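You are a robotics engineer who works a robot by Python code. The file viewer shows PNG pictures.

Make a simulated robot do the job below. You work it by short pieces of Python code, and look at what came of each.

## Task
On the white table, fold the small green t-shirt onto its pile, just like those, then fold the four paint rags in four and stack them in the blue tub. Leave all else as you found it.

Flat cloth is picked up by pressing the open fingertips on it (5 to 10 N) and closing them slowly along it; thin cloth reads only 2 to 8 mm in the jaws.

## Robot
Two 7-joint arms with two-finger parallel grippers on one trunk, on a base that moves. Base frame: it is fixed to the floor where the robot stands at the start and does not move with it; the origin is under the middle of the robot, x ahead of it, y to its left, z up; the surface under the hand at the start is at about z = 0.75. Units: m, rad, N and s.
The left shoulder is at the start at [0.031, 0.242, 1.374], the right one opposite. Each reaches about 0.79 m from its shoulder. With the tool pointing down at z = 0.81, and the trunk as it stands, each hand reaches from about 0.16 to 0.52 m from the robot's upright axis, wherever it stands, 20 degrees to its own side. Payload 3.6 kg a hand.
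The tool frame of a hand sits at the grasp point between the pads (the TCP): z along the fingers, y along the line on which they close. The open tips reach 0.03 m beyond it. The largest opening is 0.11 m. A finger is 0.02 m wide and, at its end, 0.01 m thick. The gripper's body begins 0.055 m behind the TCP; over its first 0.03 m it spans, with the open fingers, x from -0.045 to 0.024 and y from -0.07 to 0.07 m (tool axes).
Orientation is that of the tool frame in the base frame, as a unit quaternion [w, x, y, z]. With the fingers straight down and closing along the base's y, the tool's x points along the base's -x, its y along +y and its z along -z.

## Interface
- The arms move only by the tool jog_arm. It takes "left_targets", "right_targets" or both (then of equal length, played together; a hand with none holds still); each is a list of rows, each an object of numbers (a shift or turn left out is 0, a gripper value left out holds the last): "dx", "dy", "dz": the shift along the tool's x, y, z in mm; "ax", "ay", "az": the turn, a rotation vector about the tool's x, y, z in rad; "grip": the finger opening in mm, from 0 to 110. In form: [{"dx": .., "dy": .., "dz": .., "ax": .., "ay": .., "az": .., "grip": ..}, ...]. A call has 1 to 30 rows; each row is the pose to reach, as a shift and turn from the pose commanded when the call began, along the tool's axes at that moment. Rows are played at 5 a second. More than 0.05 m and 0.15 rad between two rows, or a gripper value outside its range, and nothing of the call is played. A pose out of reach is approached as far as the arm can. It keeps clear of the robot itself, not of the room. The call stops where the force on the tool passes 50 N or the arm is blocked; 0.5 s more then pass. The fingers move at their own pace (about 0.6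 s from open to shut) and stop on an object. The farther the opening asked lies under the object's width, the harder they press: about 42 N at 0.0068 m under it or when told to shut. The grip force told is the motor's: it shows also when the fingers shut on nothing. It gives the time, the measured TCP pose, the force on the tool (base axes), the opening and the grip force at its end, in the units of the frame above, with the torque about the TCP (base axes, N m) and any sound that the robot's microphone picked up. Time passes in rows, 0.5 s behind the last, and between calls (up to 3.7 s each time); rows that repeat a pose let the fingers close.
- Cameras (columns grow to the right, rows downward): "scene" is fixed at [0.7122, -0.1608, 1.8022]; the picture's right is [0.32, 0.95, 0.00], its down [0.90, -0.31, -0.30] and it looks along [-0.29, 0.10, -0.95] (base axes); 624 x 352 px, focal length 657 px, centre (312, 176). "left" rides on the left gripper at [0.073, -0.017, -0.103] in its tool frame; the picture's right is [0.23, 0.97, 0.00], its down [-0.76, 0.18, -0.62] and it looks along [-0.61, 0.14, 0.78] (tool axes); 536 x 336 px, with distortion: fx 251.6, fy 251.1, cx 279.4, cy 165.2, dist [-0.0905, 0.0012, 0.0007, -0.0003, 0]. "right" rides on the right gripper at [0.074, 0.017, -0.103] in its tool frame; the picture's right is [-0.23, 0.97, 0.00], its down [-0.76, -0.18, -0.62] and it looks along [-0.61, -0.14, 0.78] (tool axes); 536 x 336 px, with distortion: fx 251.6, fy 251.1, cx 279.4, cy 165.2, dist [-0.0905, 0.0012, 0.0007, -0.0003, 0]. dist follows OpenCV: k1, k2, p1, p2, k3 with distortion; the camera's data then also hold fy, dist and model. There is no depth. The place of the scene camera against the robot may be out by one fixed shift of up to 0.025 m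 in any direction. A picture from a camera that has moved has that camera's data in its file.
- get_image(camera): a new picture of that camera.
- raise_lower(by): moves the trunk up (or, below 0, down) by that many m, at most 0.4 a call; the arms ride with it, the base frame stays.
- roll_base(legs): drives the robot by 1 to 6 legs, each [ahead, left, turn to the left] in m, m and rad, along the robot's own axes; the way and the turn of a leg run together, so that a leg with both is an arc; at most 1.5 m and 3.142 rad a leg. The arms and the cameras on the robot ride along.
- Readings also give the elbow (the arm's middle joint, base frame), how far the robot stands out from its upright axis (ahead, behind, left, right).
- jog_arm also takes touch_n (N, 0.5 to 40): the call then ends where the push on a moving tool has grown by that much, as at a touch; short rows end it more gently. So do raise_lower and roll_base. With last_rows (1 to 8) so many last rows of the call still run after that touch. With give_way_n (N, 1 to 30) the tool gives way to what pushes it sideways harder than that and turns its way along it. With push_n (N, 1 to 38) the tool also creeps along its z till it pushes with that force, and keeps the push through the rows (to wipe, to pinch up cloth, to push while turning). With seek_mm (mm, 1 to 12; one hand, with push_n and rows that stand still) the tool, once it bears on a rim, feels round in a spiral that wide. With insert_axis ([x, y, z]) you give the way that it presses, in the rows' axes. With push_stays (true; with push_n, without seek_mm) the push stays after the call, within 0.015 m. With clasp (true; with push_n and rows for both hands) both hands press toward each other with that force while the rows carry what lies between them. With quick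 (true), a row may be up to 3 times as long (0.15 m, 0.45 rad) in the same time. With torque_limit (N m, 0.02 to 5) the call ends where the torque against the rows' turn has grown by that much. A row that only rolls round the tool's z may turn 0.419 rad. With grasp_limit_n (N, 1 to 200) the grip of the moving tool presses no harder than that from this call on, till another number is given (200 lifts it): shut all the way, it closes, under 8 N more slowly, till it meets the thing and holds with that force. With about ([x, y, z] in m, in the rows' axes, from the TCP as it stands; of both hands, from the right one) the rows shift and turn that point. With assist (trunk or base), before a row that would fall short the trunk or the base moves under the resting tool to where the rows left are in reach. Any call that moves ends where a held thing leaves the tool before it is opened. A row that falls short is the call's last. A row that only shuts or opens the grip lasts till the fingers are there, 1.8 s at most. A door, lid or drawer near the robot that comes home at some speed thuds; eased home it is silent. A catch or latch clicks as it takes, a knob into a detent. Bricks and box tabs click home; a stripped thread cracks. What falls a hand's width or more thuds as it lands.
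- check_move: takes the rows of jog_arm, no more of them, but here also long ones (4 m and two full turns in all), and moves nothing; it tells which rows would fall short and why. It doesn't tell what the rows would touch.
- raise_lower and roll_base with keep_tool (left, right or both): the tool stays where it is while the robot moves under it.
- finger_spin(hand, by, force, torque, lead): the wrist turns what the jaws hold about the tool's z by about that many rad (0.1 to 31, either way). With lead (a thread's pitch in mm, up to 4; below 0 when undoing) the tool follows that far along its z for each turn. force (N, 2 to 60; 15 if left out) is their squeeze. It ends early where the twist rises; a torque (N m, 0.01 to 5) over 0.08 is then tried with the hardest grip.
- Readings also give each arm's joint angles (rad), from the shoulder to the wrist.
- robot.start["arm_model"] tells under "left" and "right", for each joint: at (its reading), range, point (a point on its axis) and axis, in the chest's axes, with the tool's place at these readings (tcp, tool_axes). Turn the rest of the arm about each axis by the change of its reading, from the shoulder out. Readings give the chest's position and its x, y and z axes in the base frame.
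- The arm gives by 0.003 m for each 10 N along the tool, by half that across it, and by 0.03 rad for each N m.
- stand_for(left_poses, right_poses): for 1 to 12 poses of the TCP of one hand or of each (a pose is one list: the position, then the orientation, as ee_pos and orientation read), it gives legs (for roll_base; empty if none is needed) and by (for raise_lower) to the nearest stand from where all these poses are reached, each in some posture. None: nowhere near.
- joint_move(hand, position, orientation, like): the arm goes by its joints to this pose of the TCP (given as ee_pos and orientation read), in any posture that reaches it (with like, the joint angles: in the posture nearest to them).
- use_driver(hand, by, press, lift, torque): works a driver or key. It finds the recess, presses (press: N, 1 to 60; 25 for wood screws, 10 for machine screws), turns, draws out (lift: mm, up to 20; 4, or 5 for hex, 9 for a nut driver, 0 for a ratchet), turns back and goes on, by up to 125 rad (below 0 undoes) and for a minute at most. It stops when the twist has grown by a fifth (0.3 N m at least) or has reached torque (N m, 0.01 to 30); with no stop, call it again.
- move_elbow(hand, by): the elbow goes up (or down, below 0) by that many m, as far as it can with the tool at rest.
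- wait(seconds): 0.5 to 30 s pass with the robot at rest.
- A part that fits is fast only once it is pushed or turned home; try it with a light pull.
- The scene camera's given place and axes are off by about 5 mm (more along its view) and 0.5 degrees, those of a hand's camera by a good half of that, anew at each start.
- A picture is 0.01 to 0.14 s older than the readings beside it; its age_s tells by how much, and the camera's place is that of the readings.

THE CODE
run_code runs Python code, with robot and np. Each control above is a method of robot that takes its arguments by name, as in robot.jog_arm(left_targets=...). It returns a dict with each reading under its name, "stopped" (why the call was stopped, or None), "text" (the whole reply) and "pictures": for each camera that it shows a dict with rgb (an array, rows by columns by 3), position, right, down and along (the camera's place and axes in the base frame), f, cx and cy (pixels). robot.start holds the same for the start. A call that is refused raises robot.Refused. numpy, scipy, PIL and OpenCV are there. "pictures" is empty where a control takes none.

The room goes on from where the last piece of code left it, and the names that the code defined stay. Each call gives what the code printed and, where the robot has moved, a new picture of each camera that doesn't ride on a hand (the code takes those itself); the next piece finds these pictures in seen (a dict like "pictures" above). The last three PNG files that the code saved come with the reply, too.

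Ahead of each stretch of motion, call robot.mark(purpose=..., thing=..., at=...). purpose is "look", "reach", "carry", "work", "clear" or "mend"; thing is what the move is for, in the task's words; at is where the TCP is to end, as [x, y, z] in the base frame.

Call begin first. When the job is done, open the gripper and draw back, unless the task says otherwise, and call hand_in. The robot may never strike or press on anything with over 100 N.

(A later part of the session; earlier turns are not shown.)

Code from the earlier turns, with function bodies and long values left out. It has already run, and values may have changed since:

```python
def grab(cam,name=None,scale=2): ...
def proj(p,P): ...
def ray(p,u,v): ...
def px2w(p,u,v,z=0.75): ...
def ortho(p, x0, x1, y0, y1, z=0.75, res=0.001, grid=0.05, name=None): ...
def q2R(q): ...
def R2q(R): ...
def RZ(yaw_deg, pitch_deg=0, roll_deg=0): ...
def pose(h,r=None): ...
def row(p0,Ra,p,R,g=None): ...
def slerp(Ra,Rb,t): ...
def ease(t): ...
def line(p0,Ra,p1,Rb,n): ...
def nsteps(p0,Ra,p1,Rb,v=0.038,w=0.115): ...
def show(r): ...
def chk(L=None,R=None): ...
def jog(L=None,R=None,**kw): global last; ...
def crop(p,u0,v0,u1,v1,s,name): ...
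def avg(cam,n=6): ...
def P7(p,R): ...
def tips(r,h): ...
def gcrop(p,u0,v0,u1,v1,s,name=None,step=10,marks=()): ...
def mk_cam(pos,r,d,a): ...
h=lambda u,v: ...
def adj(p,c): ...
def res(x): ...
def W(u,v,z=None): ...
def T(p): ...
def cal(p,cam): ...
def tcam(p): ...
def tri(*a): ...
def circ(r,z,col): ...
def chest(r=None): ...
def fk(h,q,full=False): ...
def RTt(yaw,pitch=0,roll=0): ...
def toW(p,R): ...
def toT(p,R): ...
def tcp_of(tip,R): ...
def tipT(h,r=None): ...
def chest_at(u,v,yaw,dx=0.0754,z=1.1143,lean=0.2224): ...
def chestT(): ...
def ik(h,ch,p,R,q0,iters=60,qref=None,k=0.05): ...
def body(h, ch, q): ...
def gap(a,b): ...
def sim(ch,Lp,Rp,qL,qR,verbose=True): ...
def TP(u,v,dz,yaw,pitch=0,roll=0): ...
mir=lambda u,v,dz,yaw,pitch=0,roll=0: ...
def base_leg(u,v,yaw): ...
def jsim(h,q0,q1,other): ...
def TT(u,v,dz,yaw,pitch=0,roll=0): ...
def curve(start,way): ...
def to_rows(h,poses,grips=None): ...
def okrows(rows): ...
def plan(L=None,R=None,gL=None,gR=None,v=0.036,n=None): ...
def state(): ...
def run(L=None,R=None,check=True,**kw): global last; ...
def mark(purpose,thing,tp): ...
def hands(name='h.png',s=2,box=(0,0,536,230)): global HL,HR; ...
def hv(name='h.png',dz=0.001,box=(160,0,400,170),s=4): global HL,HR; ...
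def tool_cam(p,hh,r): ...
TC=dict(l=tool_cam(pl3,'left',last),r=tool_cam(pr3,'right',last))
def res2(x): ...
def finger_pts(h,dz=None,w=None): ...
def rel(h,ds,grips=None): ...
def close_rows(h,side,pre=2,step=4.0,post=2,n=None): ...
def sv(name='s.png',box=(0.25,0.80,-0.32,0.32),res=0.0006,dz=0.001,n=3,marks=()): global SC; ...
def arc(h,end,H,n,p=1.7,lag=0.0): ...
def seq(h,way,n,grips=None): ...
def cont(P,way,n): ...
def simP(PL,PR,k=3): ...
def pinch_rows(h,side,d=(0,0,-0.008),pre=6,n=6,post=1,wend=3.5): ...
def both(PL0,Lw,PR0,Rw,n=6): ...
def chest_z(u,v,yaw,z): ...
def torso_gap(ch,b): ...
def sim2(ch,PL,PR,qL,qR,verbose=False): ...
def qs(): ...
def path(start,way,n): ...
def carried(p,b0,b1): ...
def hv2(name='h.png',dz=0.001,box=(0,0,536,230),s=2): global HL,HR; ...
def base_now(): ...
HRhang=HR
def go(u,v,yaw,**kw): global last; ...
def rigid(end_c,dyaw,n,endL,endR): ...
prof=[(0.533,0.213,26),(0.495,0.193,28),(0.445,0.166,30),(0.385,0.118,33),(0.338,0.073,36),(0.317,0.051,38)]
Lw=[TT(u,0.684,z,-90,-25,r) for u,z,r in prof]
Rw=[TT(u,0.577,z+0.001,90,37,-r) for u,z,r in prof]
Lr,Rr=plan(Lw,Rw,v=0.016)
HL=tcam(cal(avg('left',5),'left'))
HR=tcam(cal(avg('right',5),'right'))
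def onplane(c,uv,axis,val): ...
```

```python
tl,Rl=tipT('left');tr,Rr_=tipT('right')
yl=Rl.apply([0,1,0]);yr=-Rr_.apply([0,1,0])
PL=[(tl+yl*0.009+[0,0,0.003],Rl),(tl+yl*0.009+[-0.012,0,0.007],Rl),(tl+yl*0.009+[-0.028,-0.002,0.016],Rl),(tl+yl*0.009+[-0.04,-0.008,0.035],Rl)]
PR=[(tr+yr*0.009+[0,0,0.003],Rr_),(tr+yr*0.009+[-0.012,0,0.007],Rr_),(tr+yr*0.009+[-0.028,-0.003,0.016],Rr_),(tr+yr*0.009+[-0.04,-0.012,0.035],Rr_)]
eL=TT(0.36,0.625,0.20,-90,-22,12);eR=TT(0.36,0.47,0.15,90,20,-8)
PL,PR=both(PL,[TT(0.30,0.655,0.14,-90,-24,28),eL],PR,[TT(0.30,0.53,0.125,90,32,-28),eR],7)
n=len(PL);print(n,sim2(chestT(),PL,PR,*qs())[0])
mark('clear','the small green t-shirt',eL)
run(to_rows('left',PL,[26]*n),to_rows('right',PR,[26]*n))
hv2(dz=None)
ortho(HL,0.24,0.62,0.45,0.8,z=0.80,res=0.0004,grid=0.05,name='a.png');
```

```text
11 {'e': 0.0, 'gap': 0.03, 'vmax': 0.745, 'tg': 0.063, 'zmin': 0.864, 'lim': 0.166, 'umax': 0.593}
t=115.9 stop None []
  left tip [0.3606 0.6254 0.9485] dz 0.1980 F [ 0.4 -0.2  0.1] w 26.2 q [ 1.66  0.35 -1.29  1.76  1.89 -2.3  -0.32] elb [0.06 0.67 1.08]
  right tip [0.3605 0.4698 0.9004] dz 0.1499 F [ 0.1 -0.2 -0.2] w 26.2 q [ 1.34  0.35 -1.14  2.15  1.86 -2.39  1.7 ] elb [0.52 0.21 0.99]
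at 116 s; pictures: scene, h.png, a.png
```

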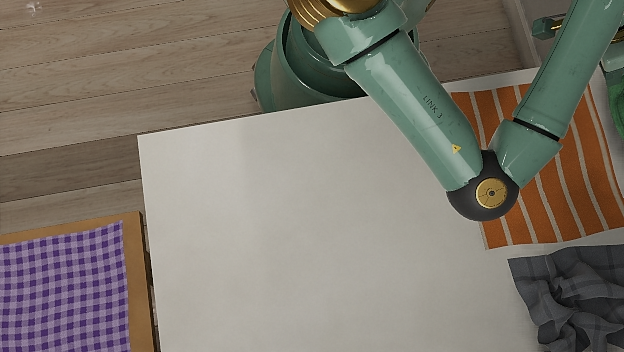

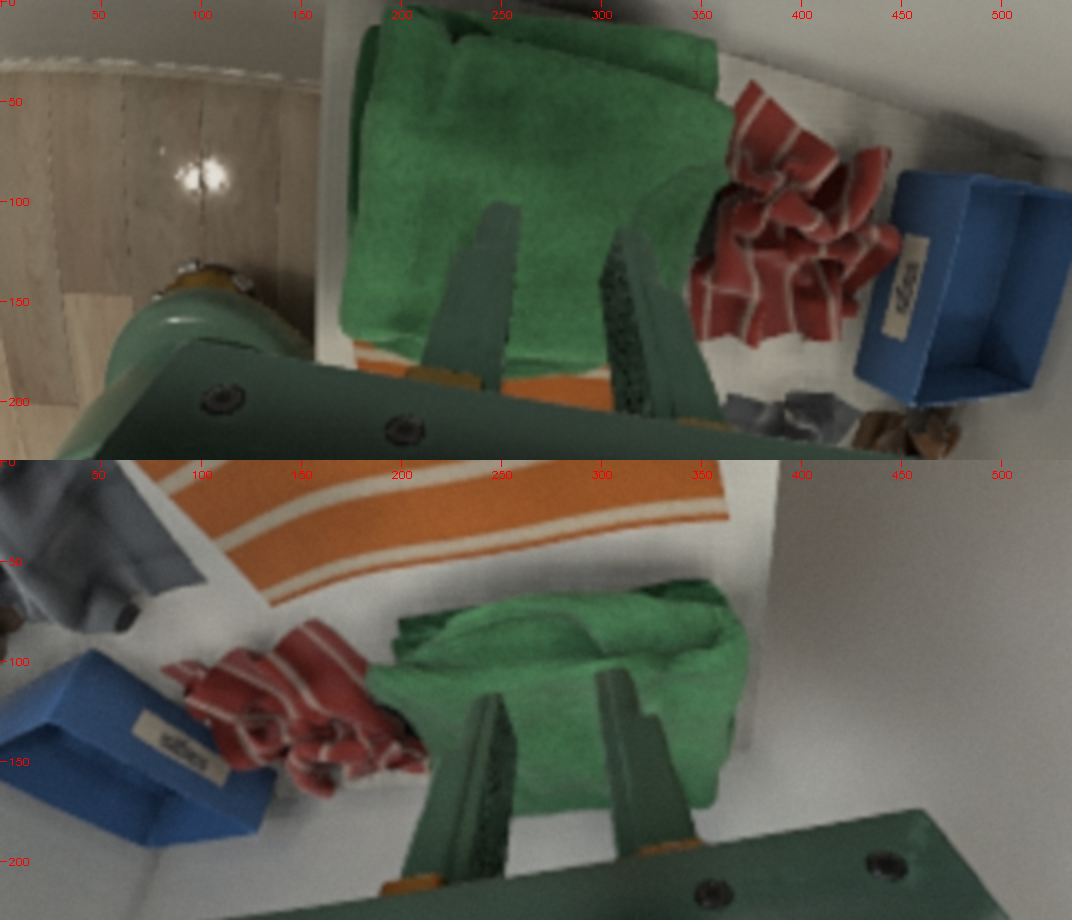

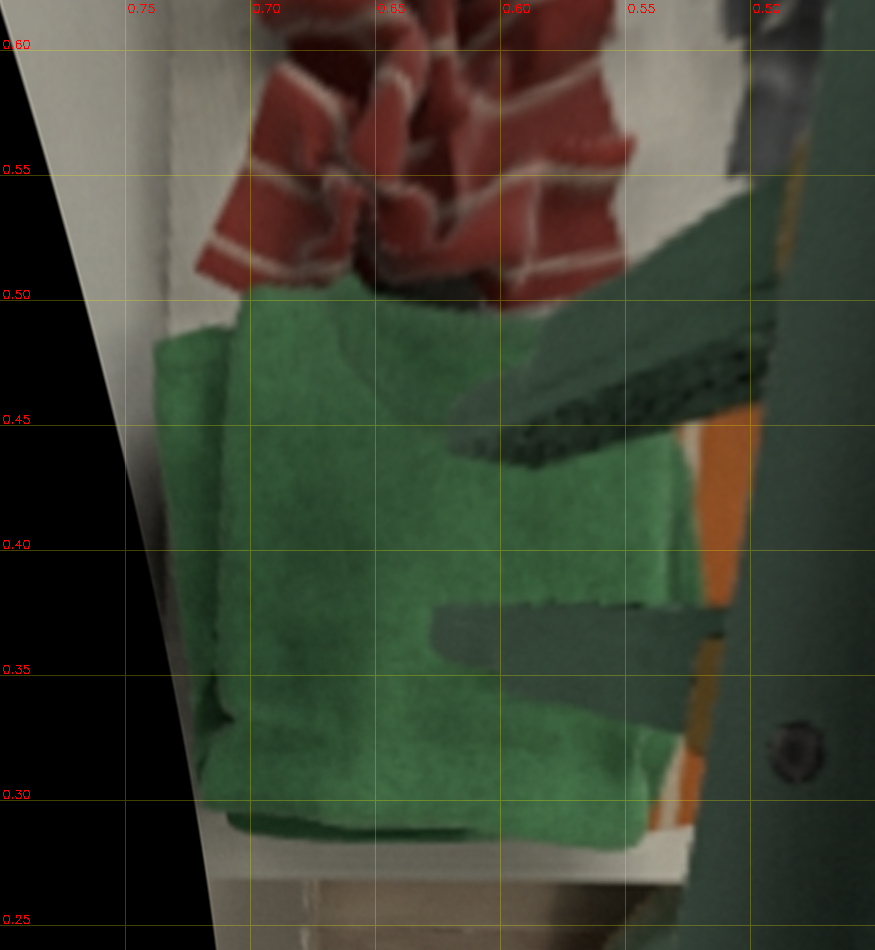

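```python
HL5=tcam(cal(avg('left',6),'left'));HR5=tcam(cal(avg('right',6),'right'))
# earlier left view (while holding), rebuilt from its pose
def cam_at(hh,tip,R):
    c=TC['l' if hh=='left' else 'r'];q=dict(c);p=tcp_of(tip,R)
    q['position']=p+R.apply(c['position'])
    for k in('right','down','along'):q[k]=R.apply(c[k])
    return cal(q,hh)
HLo=cam_at('left',np.array([0.3174,0.6849,0.8038]),RZ(-90,-25,38));print(HLo['position'],HL5['position'],HR5['position'])
print('hem far-left',tri((HLo,406,43),(HL5,358,20)))
print('top far-left',tri((HLo,415,85),(HL5,365,55)))
print('near right corner',tri((HL5,171,165),(HR5,373,95)))
gcrop(HL5,160,0,390,210,5,'a.png');gcrop(HR5,170,40,390,190,5,'b.png')
a=ortho(HR5,0.24,0.56,0.47,0.78,z=0.785,res=0.0004,grid=0.05,name='c.png')
```

```text
[0.2237039  0.71033625 0.9183889 ] [0.31806516 0.64589202 1.09135232] [0.32471069 0.35619995 0.99510545]
hem far-left (array([0.48395665, 0.73947681, 0.79900523]), [0.00048001061725556416, 0.0004800106172555112])
top far-left (array([0.49820129, 0.69989956, 0.80541937]), [0.00040193668755853743, 0.0004019366875586697])
near right corner (array([0.28615451, 0.55007511, 0.809653  ]), [0.0029672389899149643, 0.0029672389899148867])
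at 116 s; pictures: a.png, b.png, c.png
```

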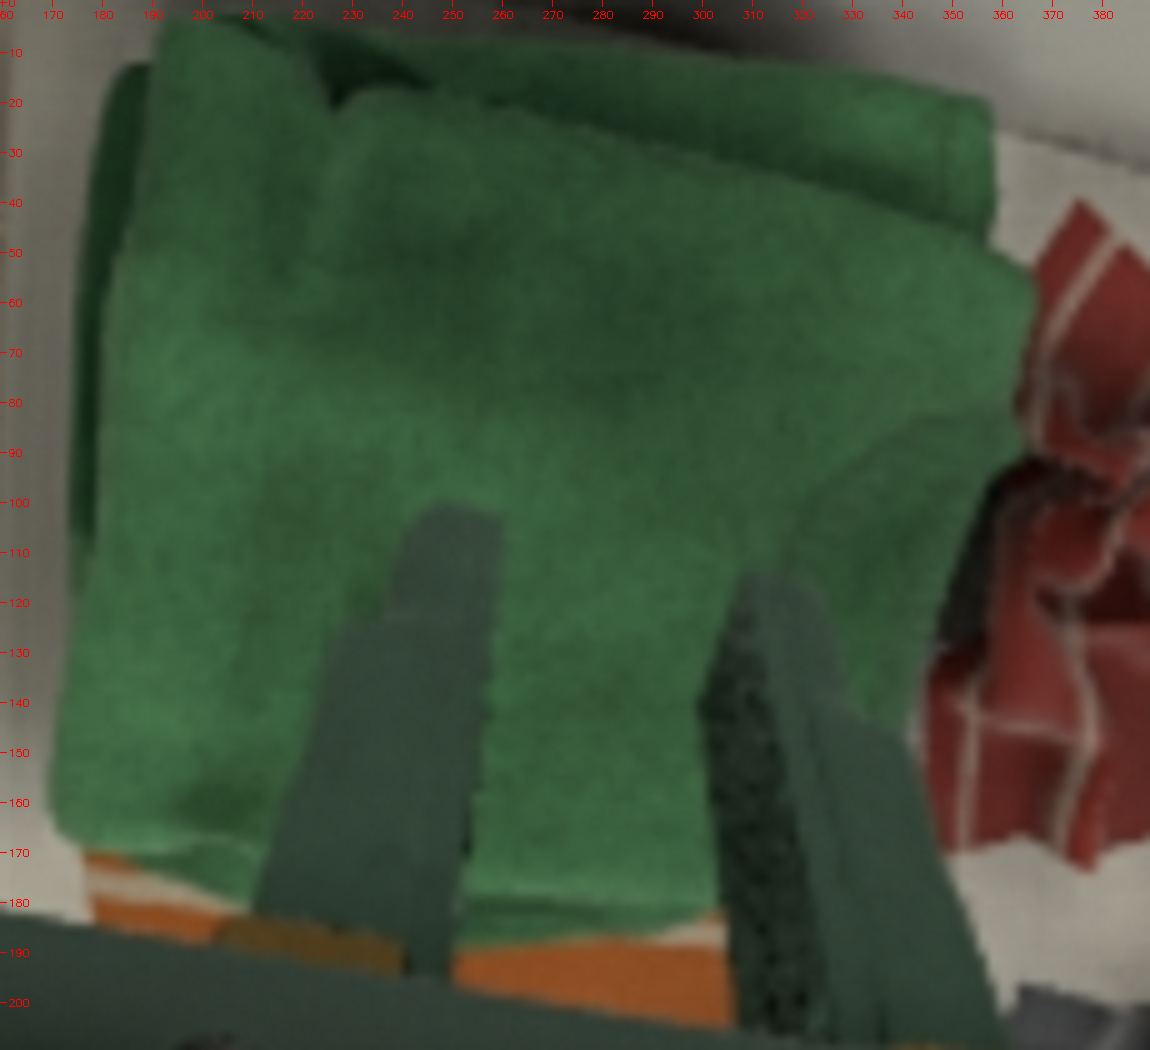

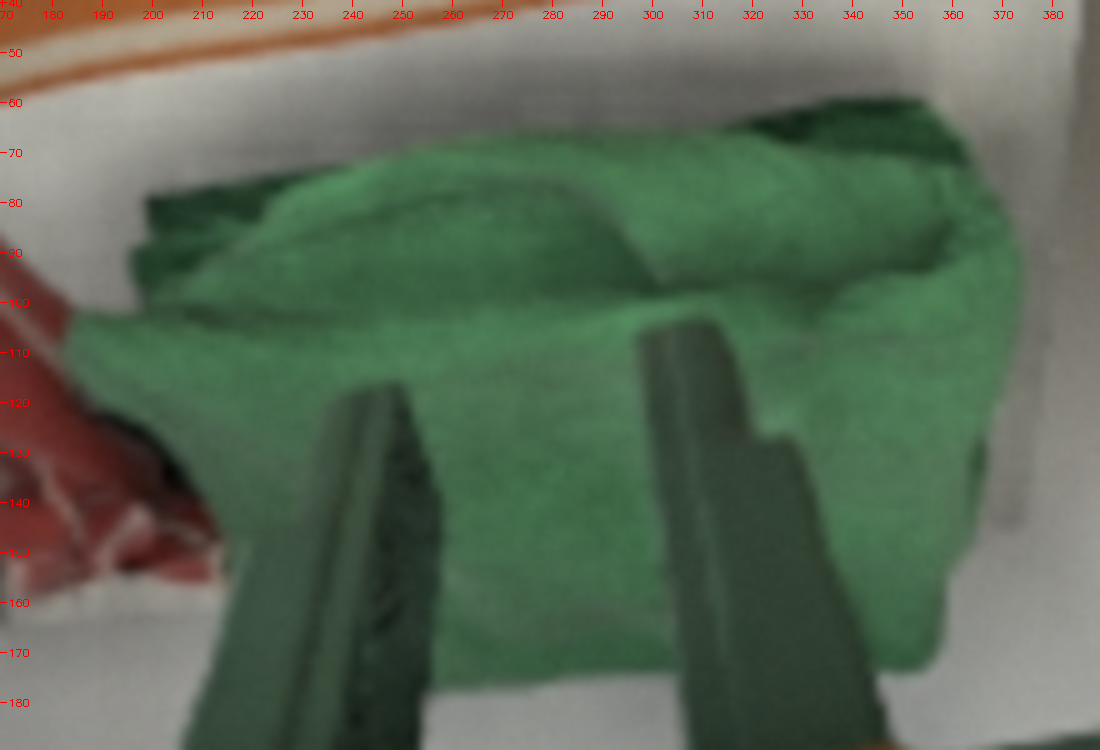

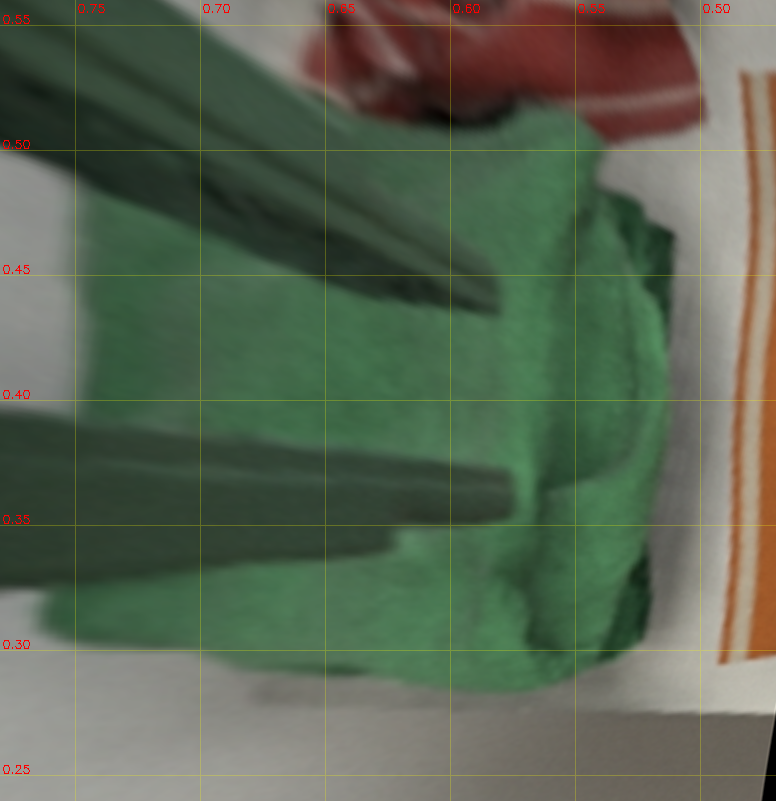

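```python
way=[TT(0.395,0.47,0.07,90,30,0),TT(0.402,0.492,0.038,90,34,0),TT(0.402,0.515,0.037,90,34,0),TT(0.402,0.544,0.039,90,34,0)]
print(sim2(chestT(),None,path(tipT('right'),way,6),*qs())[0])
_,Rr=plan(None,way,gR=40,v=0.018)
mark('work','the small green t-shirt: tuck in its right side',way[-1])
run(None,Rr)
hv2(dz=None)
ortho(HL,0.24,0.62,0.45,0.8,z=0.80,res=0.0004,grid=0.05,name='a.png');
```

```text
{'e': 0.0, 'gap': 0.08, 'vmax': 0.729, 'tg': 0.142, 'zmin': 0.799, 'lim': 0.348, 'umax': 0.564}
t=118.3 stop None []
  left tip [0.3601 0.6255 0.9484] dz 0.1979 F [ 0.1 -0.3 -0.2] w 26.2 q [ 1.66  0.35 -1.29  1.76  1.88 -2.3  -0.33] elb [0.06 0.67 1.08]
  right tip [0.4012 0.5435 0.7886] dz 0.0381 F [-0.1 -0.8  0.3] w 40.0 q [ 0.83  0.3  -0.85  1.86  1.09 -1.71  0.76] elb [0.45 0.15 0.87]
at 118 s; pictures: scene, h.png, a.png
```

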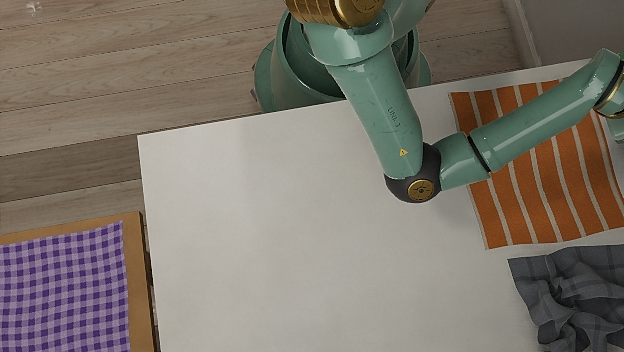

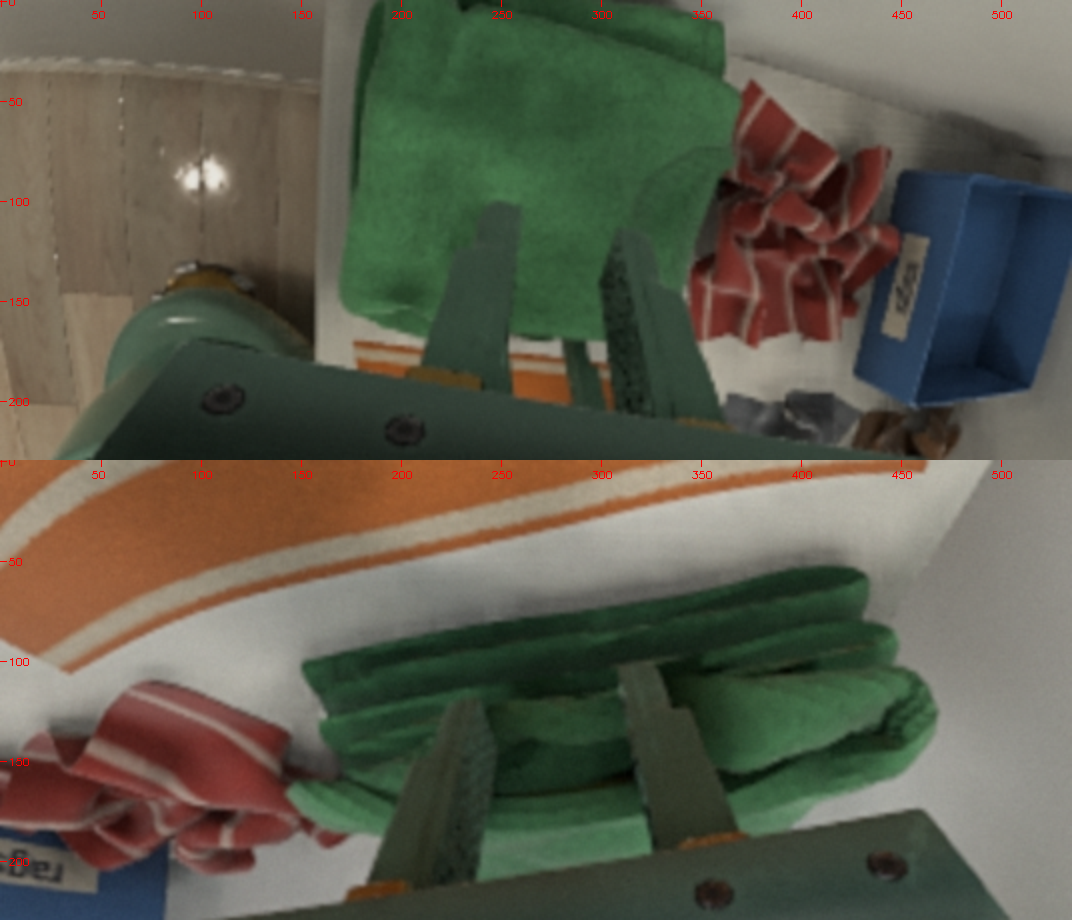

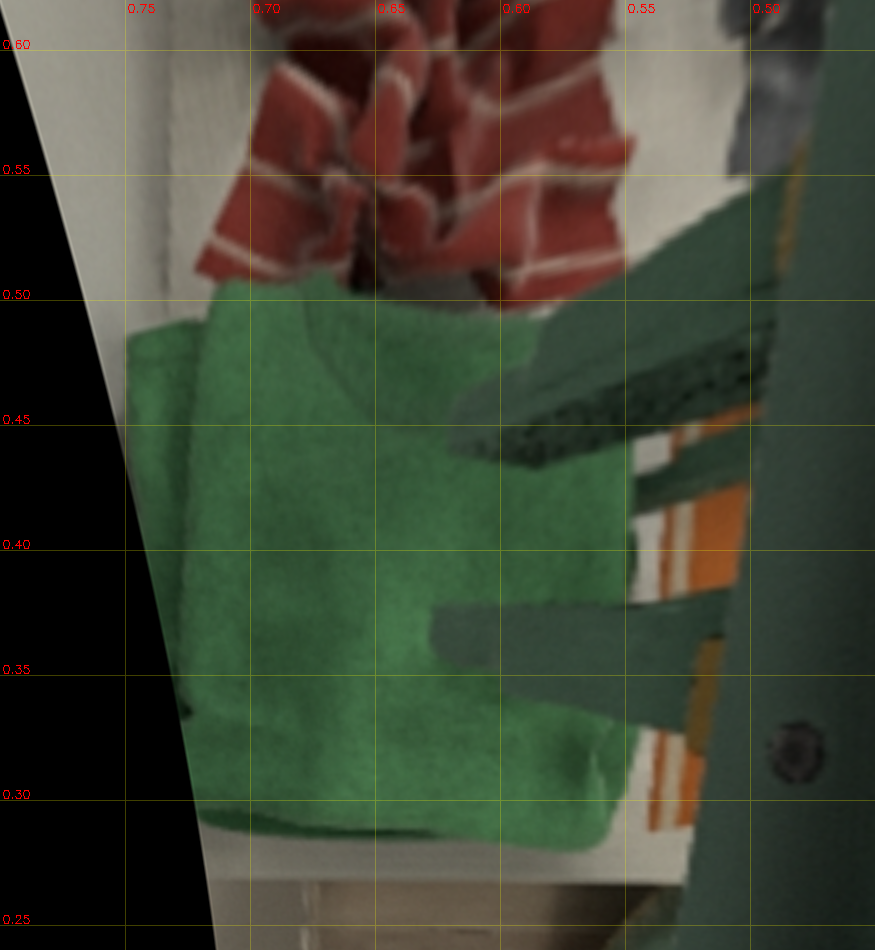

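```python
way=[TT(0.43,0.70,0.12,-90,-33,18),TT(0.467,0.744,0.078,-90,-38,20)]
way2=[TT(0.467,0.747,0.047,-90,-38,20)]
print(sim2(chestT(),path(tipT('left'),way+way2,6),None,*qs())[0])
Lr,_=plan(way,None,gL=0,v=0.025)
mark('work','the small green t-shirt: tuck in its left hem corner',way2[-1])
run(Lr,None)
hv2(dz=0.045)
for uv in[(280,100)]: print(px2w(HL,*uv,0.795))
ortho(HL,0.36,0.56,0.62,0.8,z=0.797,res=0.00025,grid=0.02,name='a.png');
```

```text
{'e': 0.0, 'gap': 0.059, 'vmax': 0.751, 'tg': 0.131, 'zmin': 0.813, 'lim': 0.534, 'umax': 0.511}
t=120.4 stop None []
  left tip [0.4664 0.7444 0.8284] dz 0.0779 F [ 0.1 -0.3  0.2] w 0.0 q [ 1.43  0.16 -1.35  1.13  0.93 -1.53 -1.02] elb [0.1  0.62 1.01]
  right tip [0.4013 0.5434 0.7888] dz 0.0383 F [ 0.1 -0.4  0.4] w 40.0 q [ 0.83  0.3  -0.85  1.86  1.09 -1.71  0.76] elb [0.45 0.15 0.87]
[0.48189316 0.76618078 0.795     ]
at 120 s; pictures: scene, h.png, a.png
```

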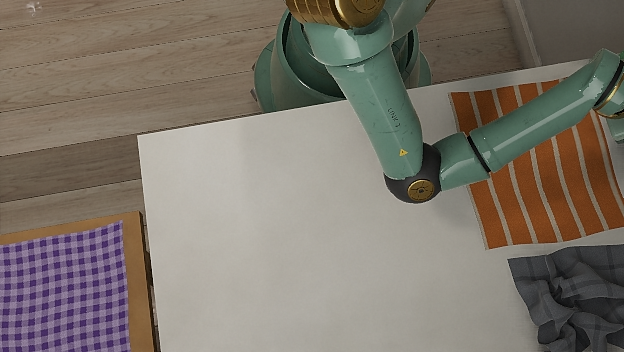

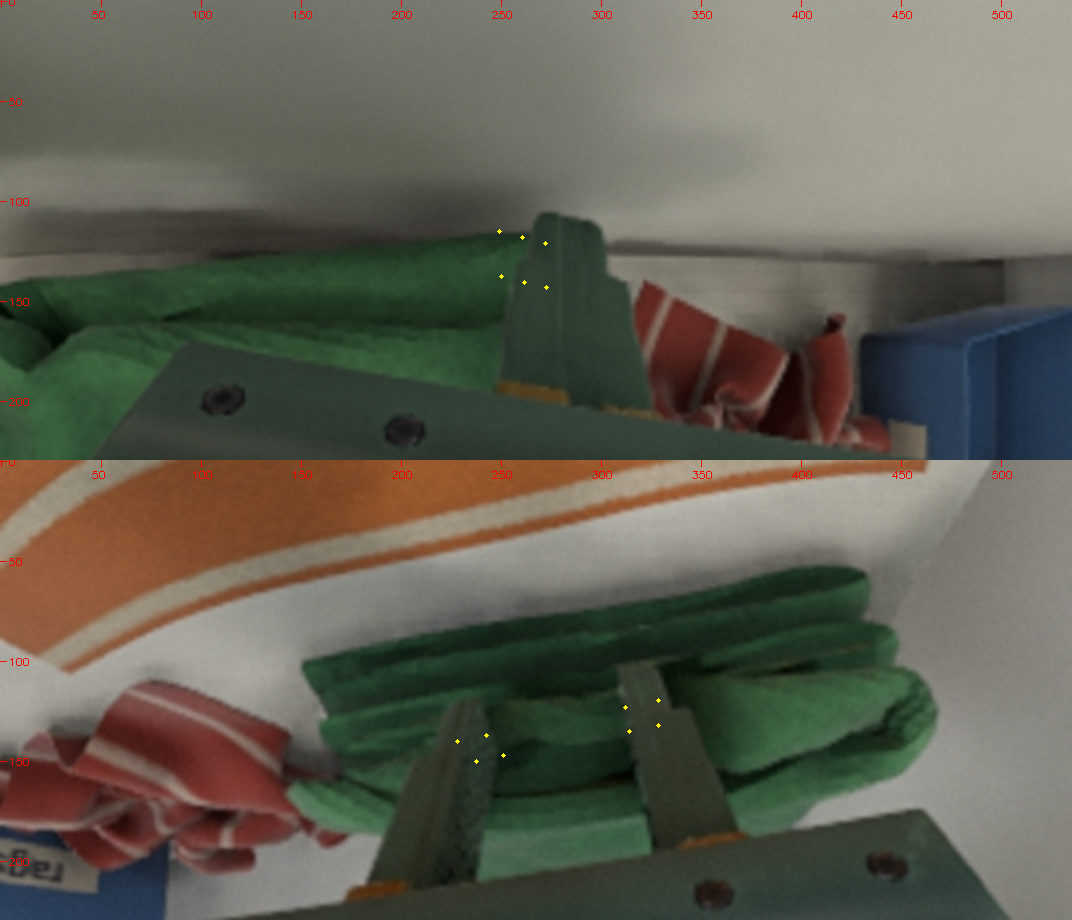

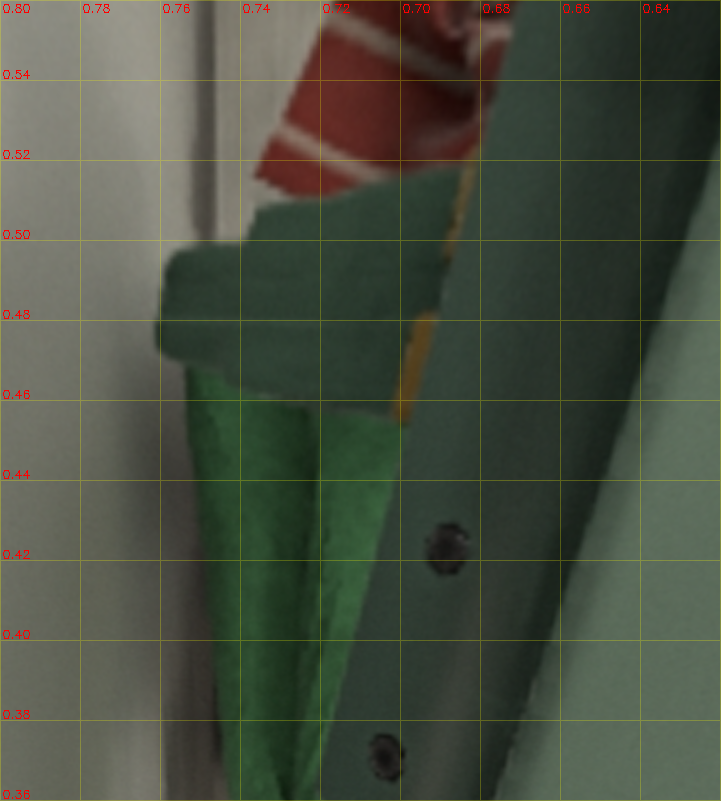

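```python
way=[TT(0.465,0.747,0.055,-90,-38,20),TT(0.465,0.746,0.040,-90,-38,20),TT(0.465,0.736,0.040,-90,-38,20),TT(0.465,0.724,0.044,-90,-38,20)]
Lr,_=plan(way,None,v=0.008)
run(Lr,None,touch_n=4)
hv2(dz=None)
ortho(HL,0.36,0.56,0.62,0.8,z=0.797,res=0.00025,grid=0.02,name='a.png');
```

```text
t=122.7 stop stopped in row 6 (left hand): the force on the tool changed by as much as was asked; the commanded pose now lies on the row's line, as far along as the tool got []
  left tip [0.4654 0.7465 0.7953] dz 0.0448 F [-0.1  0.8  1.5] w 0.0 q [ 1.38  0.14 -1.37  1.07  0.86 -1.44 -1.03] elb [0.1  0.62 0.99]
  right tip [0.4012 0.5433 0.7888] dz 0.0383 F [-0.1 -0.3  0.2] w 40.0 q [ 0.83  0.3  -0.85  1.86  1.09 -1.71  0.76] elb [0.45 0.15 0.87]
at 123 s; pictures: scene, h.png, a.png
```

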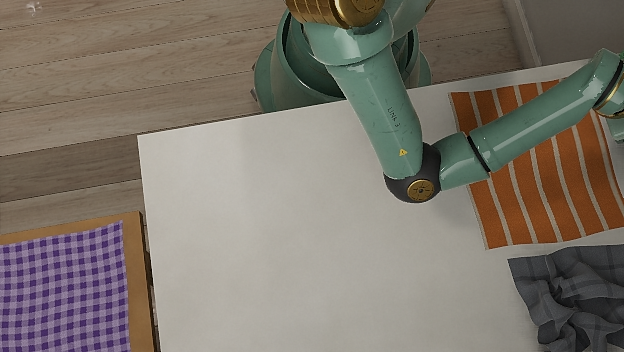

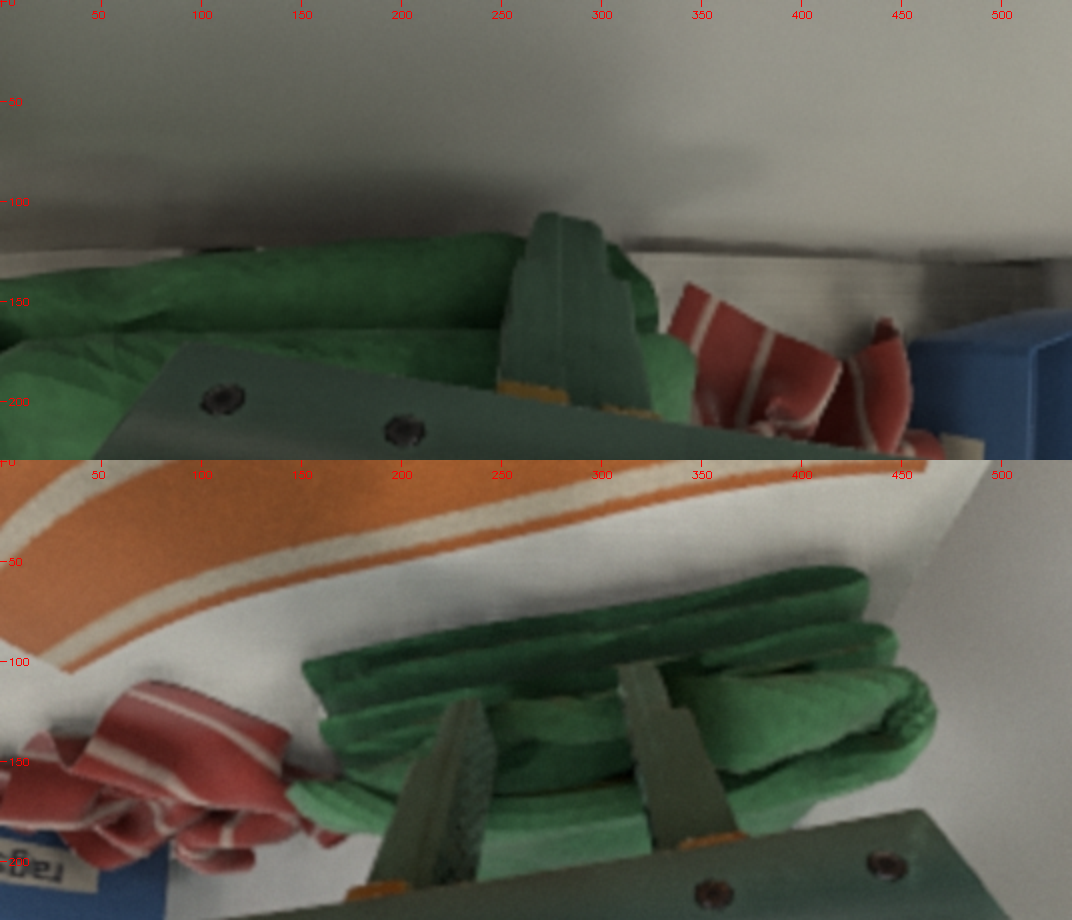

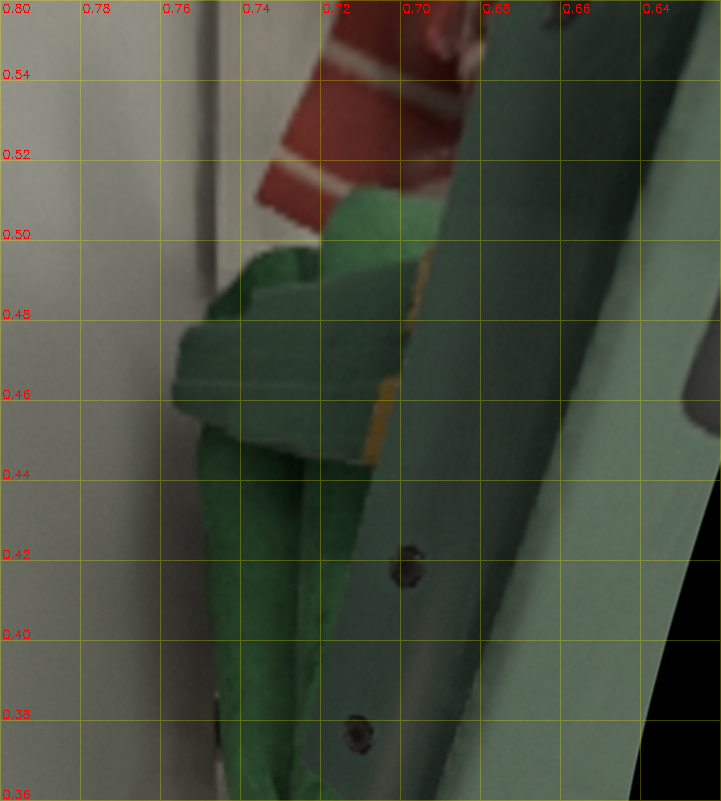

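```python
way=[TT(0.465,0.738,0.047,-90,-38,20),TT(0.465,0.721,0.050,-90,-38,20)]
Lr,_=plan(way,None,n=6)
run(Lr,None,touch_n=6)
hv2(dz=None)
ortho(HL,0.36,0.56,0.62,0.8,z=0.797,res=0.00025,grid=0.02,name='a.png');
```

```text
t=124.2 stop None []
  left tip [0.4645 0.7215 0.8006] dz 0.0501 F [-0.3  2.1  3.5] w 0.0 q [ 1.37  0.14 -1.37  1.16  0.87 -1.54 -0.96] elb [0.1  0.62 0.99]
  right tip [0.4008 0.5431 0.7894] dz 0.0389 F [-0.8 -1.1  1.8] w 40.0 q [ 0.83  0.3  -0.85  1.86  1.09 -1.71  0.76] elb [0.45 0.15 0.87]
at 124 s; pictures: scene, h.png, a.png
```

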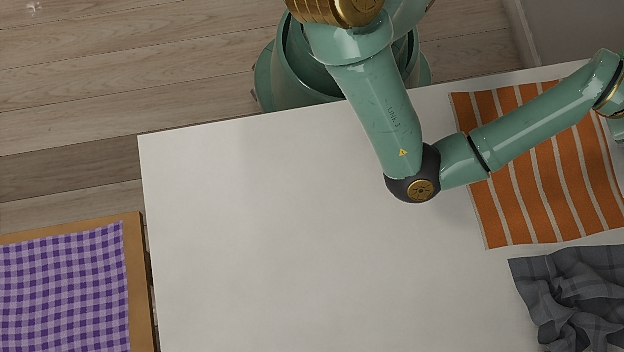

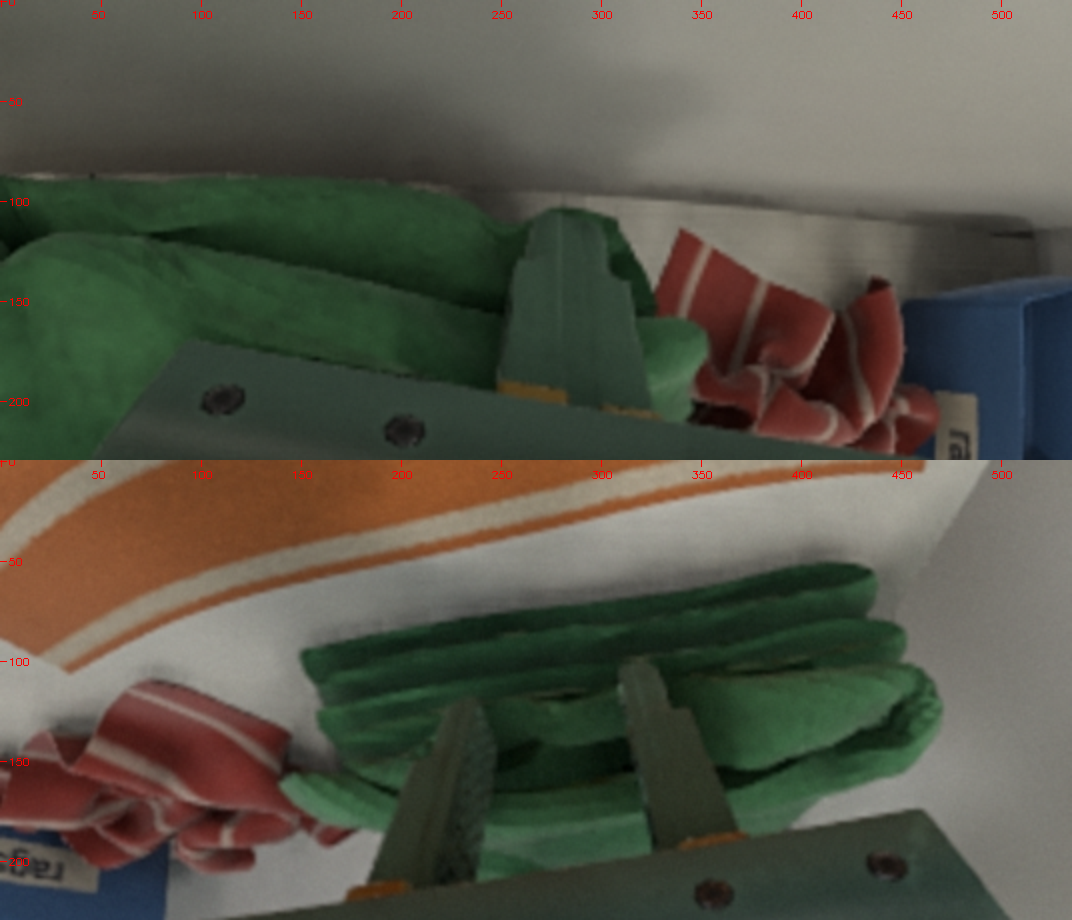

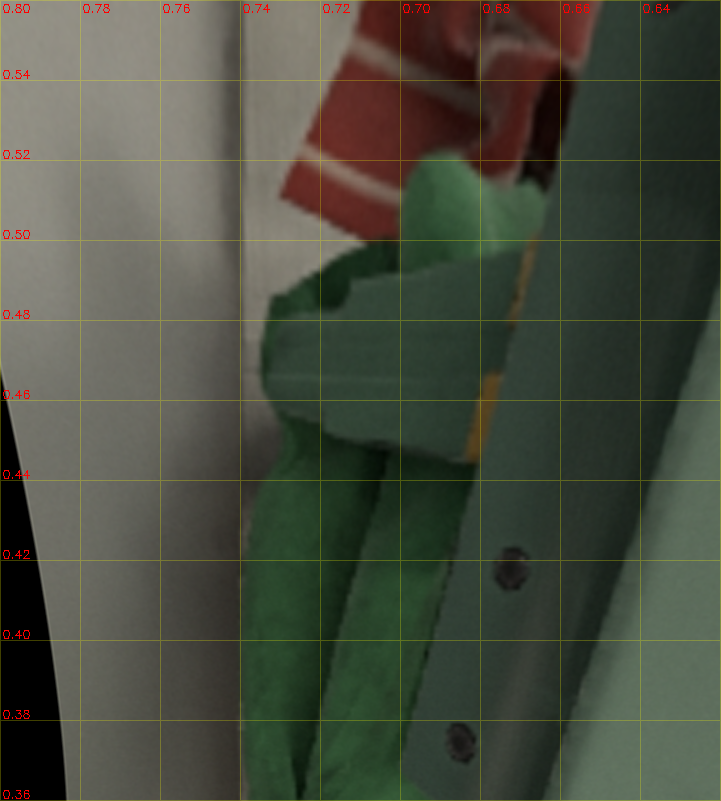

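```python
for uv in[(172,172),(172,162),(146,169),(0,121),(0,101)]:
    print(uv,[onplane(HRhang,uv,0,u).tolist() for u in(0.88,0.90,0.935)])
tl,Rl=tipT('left');tr,Rr_=tipT('right')
PL=[(tl+[0,0.003,0.012],Rl),(tl+[-0.002,0.003,0.03],Rl)]
PR=[(tr+[0,-0.004,0.001],Rr_),(tr+[0,-0.016,0.002],Rr_)]
eL=TT(0.37,0.60,0.19,-80,-20,10);eR=TT(0.37,0.42,0.12,90,22,0)
PL,PR=both(PL,[TT(0.44,0.69,0.14,-88,-32,16),eL],PR,[TT(0.39,0.485,0.06,90,30,0),eR],7)
n=len(PL);print(n,sim2(chestT(),PL,PR,*qs())[0])
mark('clear','the small green t-shirt',eL)
run(to_rows('left',PL,[0,0,0]+[26]*(n-3)),to_rows('right',PR,[40,40,40]+[26]*(n-3)))
hv2(dz=None)
ortho(HL,0.24,0.62,0.45,0.8,z=0.80,res=0.0004,grid=0.05,name='a.png');
```

```text
(172, 172) [[0.88, 0.235, 0.969], [0.9, 0.254, 0.966], [0.935, 0.288, 0.96]]
(172, 162) [[0.88, 0.229, 0.947], [0.9, 0.249, 0.943], [0.935, 0.282, 0.935]]
(146, 169) [[0.88, 0.165, 0.978], [0.9, 0.181, 0.975], [0.935, 0.21, 0.969]]
(0, 121) [[0.88, -0.082, 0.969], [0.9, -0.077, 0.966], [0.935, -0.069, 0.96]]
(0, 101) [[0.88, -0.09, 0.945], [0.9, -0.085, 0.94], [0.935, -0.077, 0.932]]
9 {'e': 0.0, 'gap': 0.052, 'vmax': 0.729, 'tg': 0.127, 'zmin': 0.811, 'lim': 0.199, 'umax': 0.576}
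t=126.5 stop None []
  left tip [0.371  0.6001 0.9402] dz 0.1897 F [-0.2 -0.1  0.1] w 25.9 q [ 1.65  0.23 -1.29  1.66  2.   -2.46 -0.02] elb [0.1  0.65 1.08]
  right tip [0.3702 0.42   0.8698] dz 0.1193 F [ 0.2  0.  -0.2] w 26.2 q [ 1.06  0.52 -0.95  2.32  1.76 -2.27  1.46] elb [0.52 0.13 0.94]
at 126 s; pictures: scene, h.png, a.png
```

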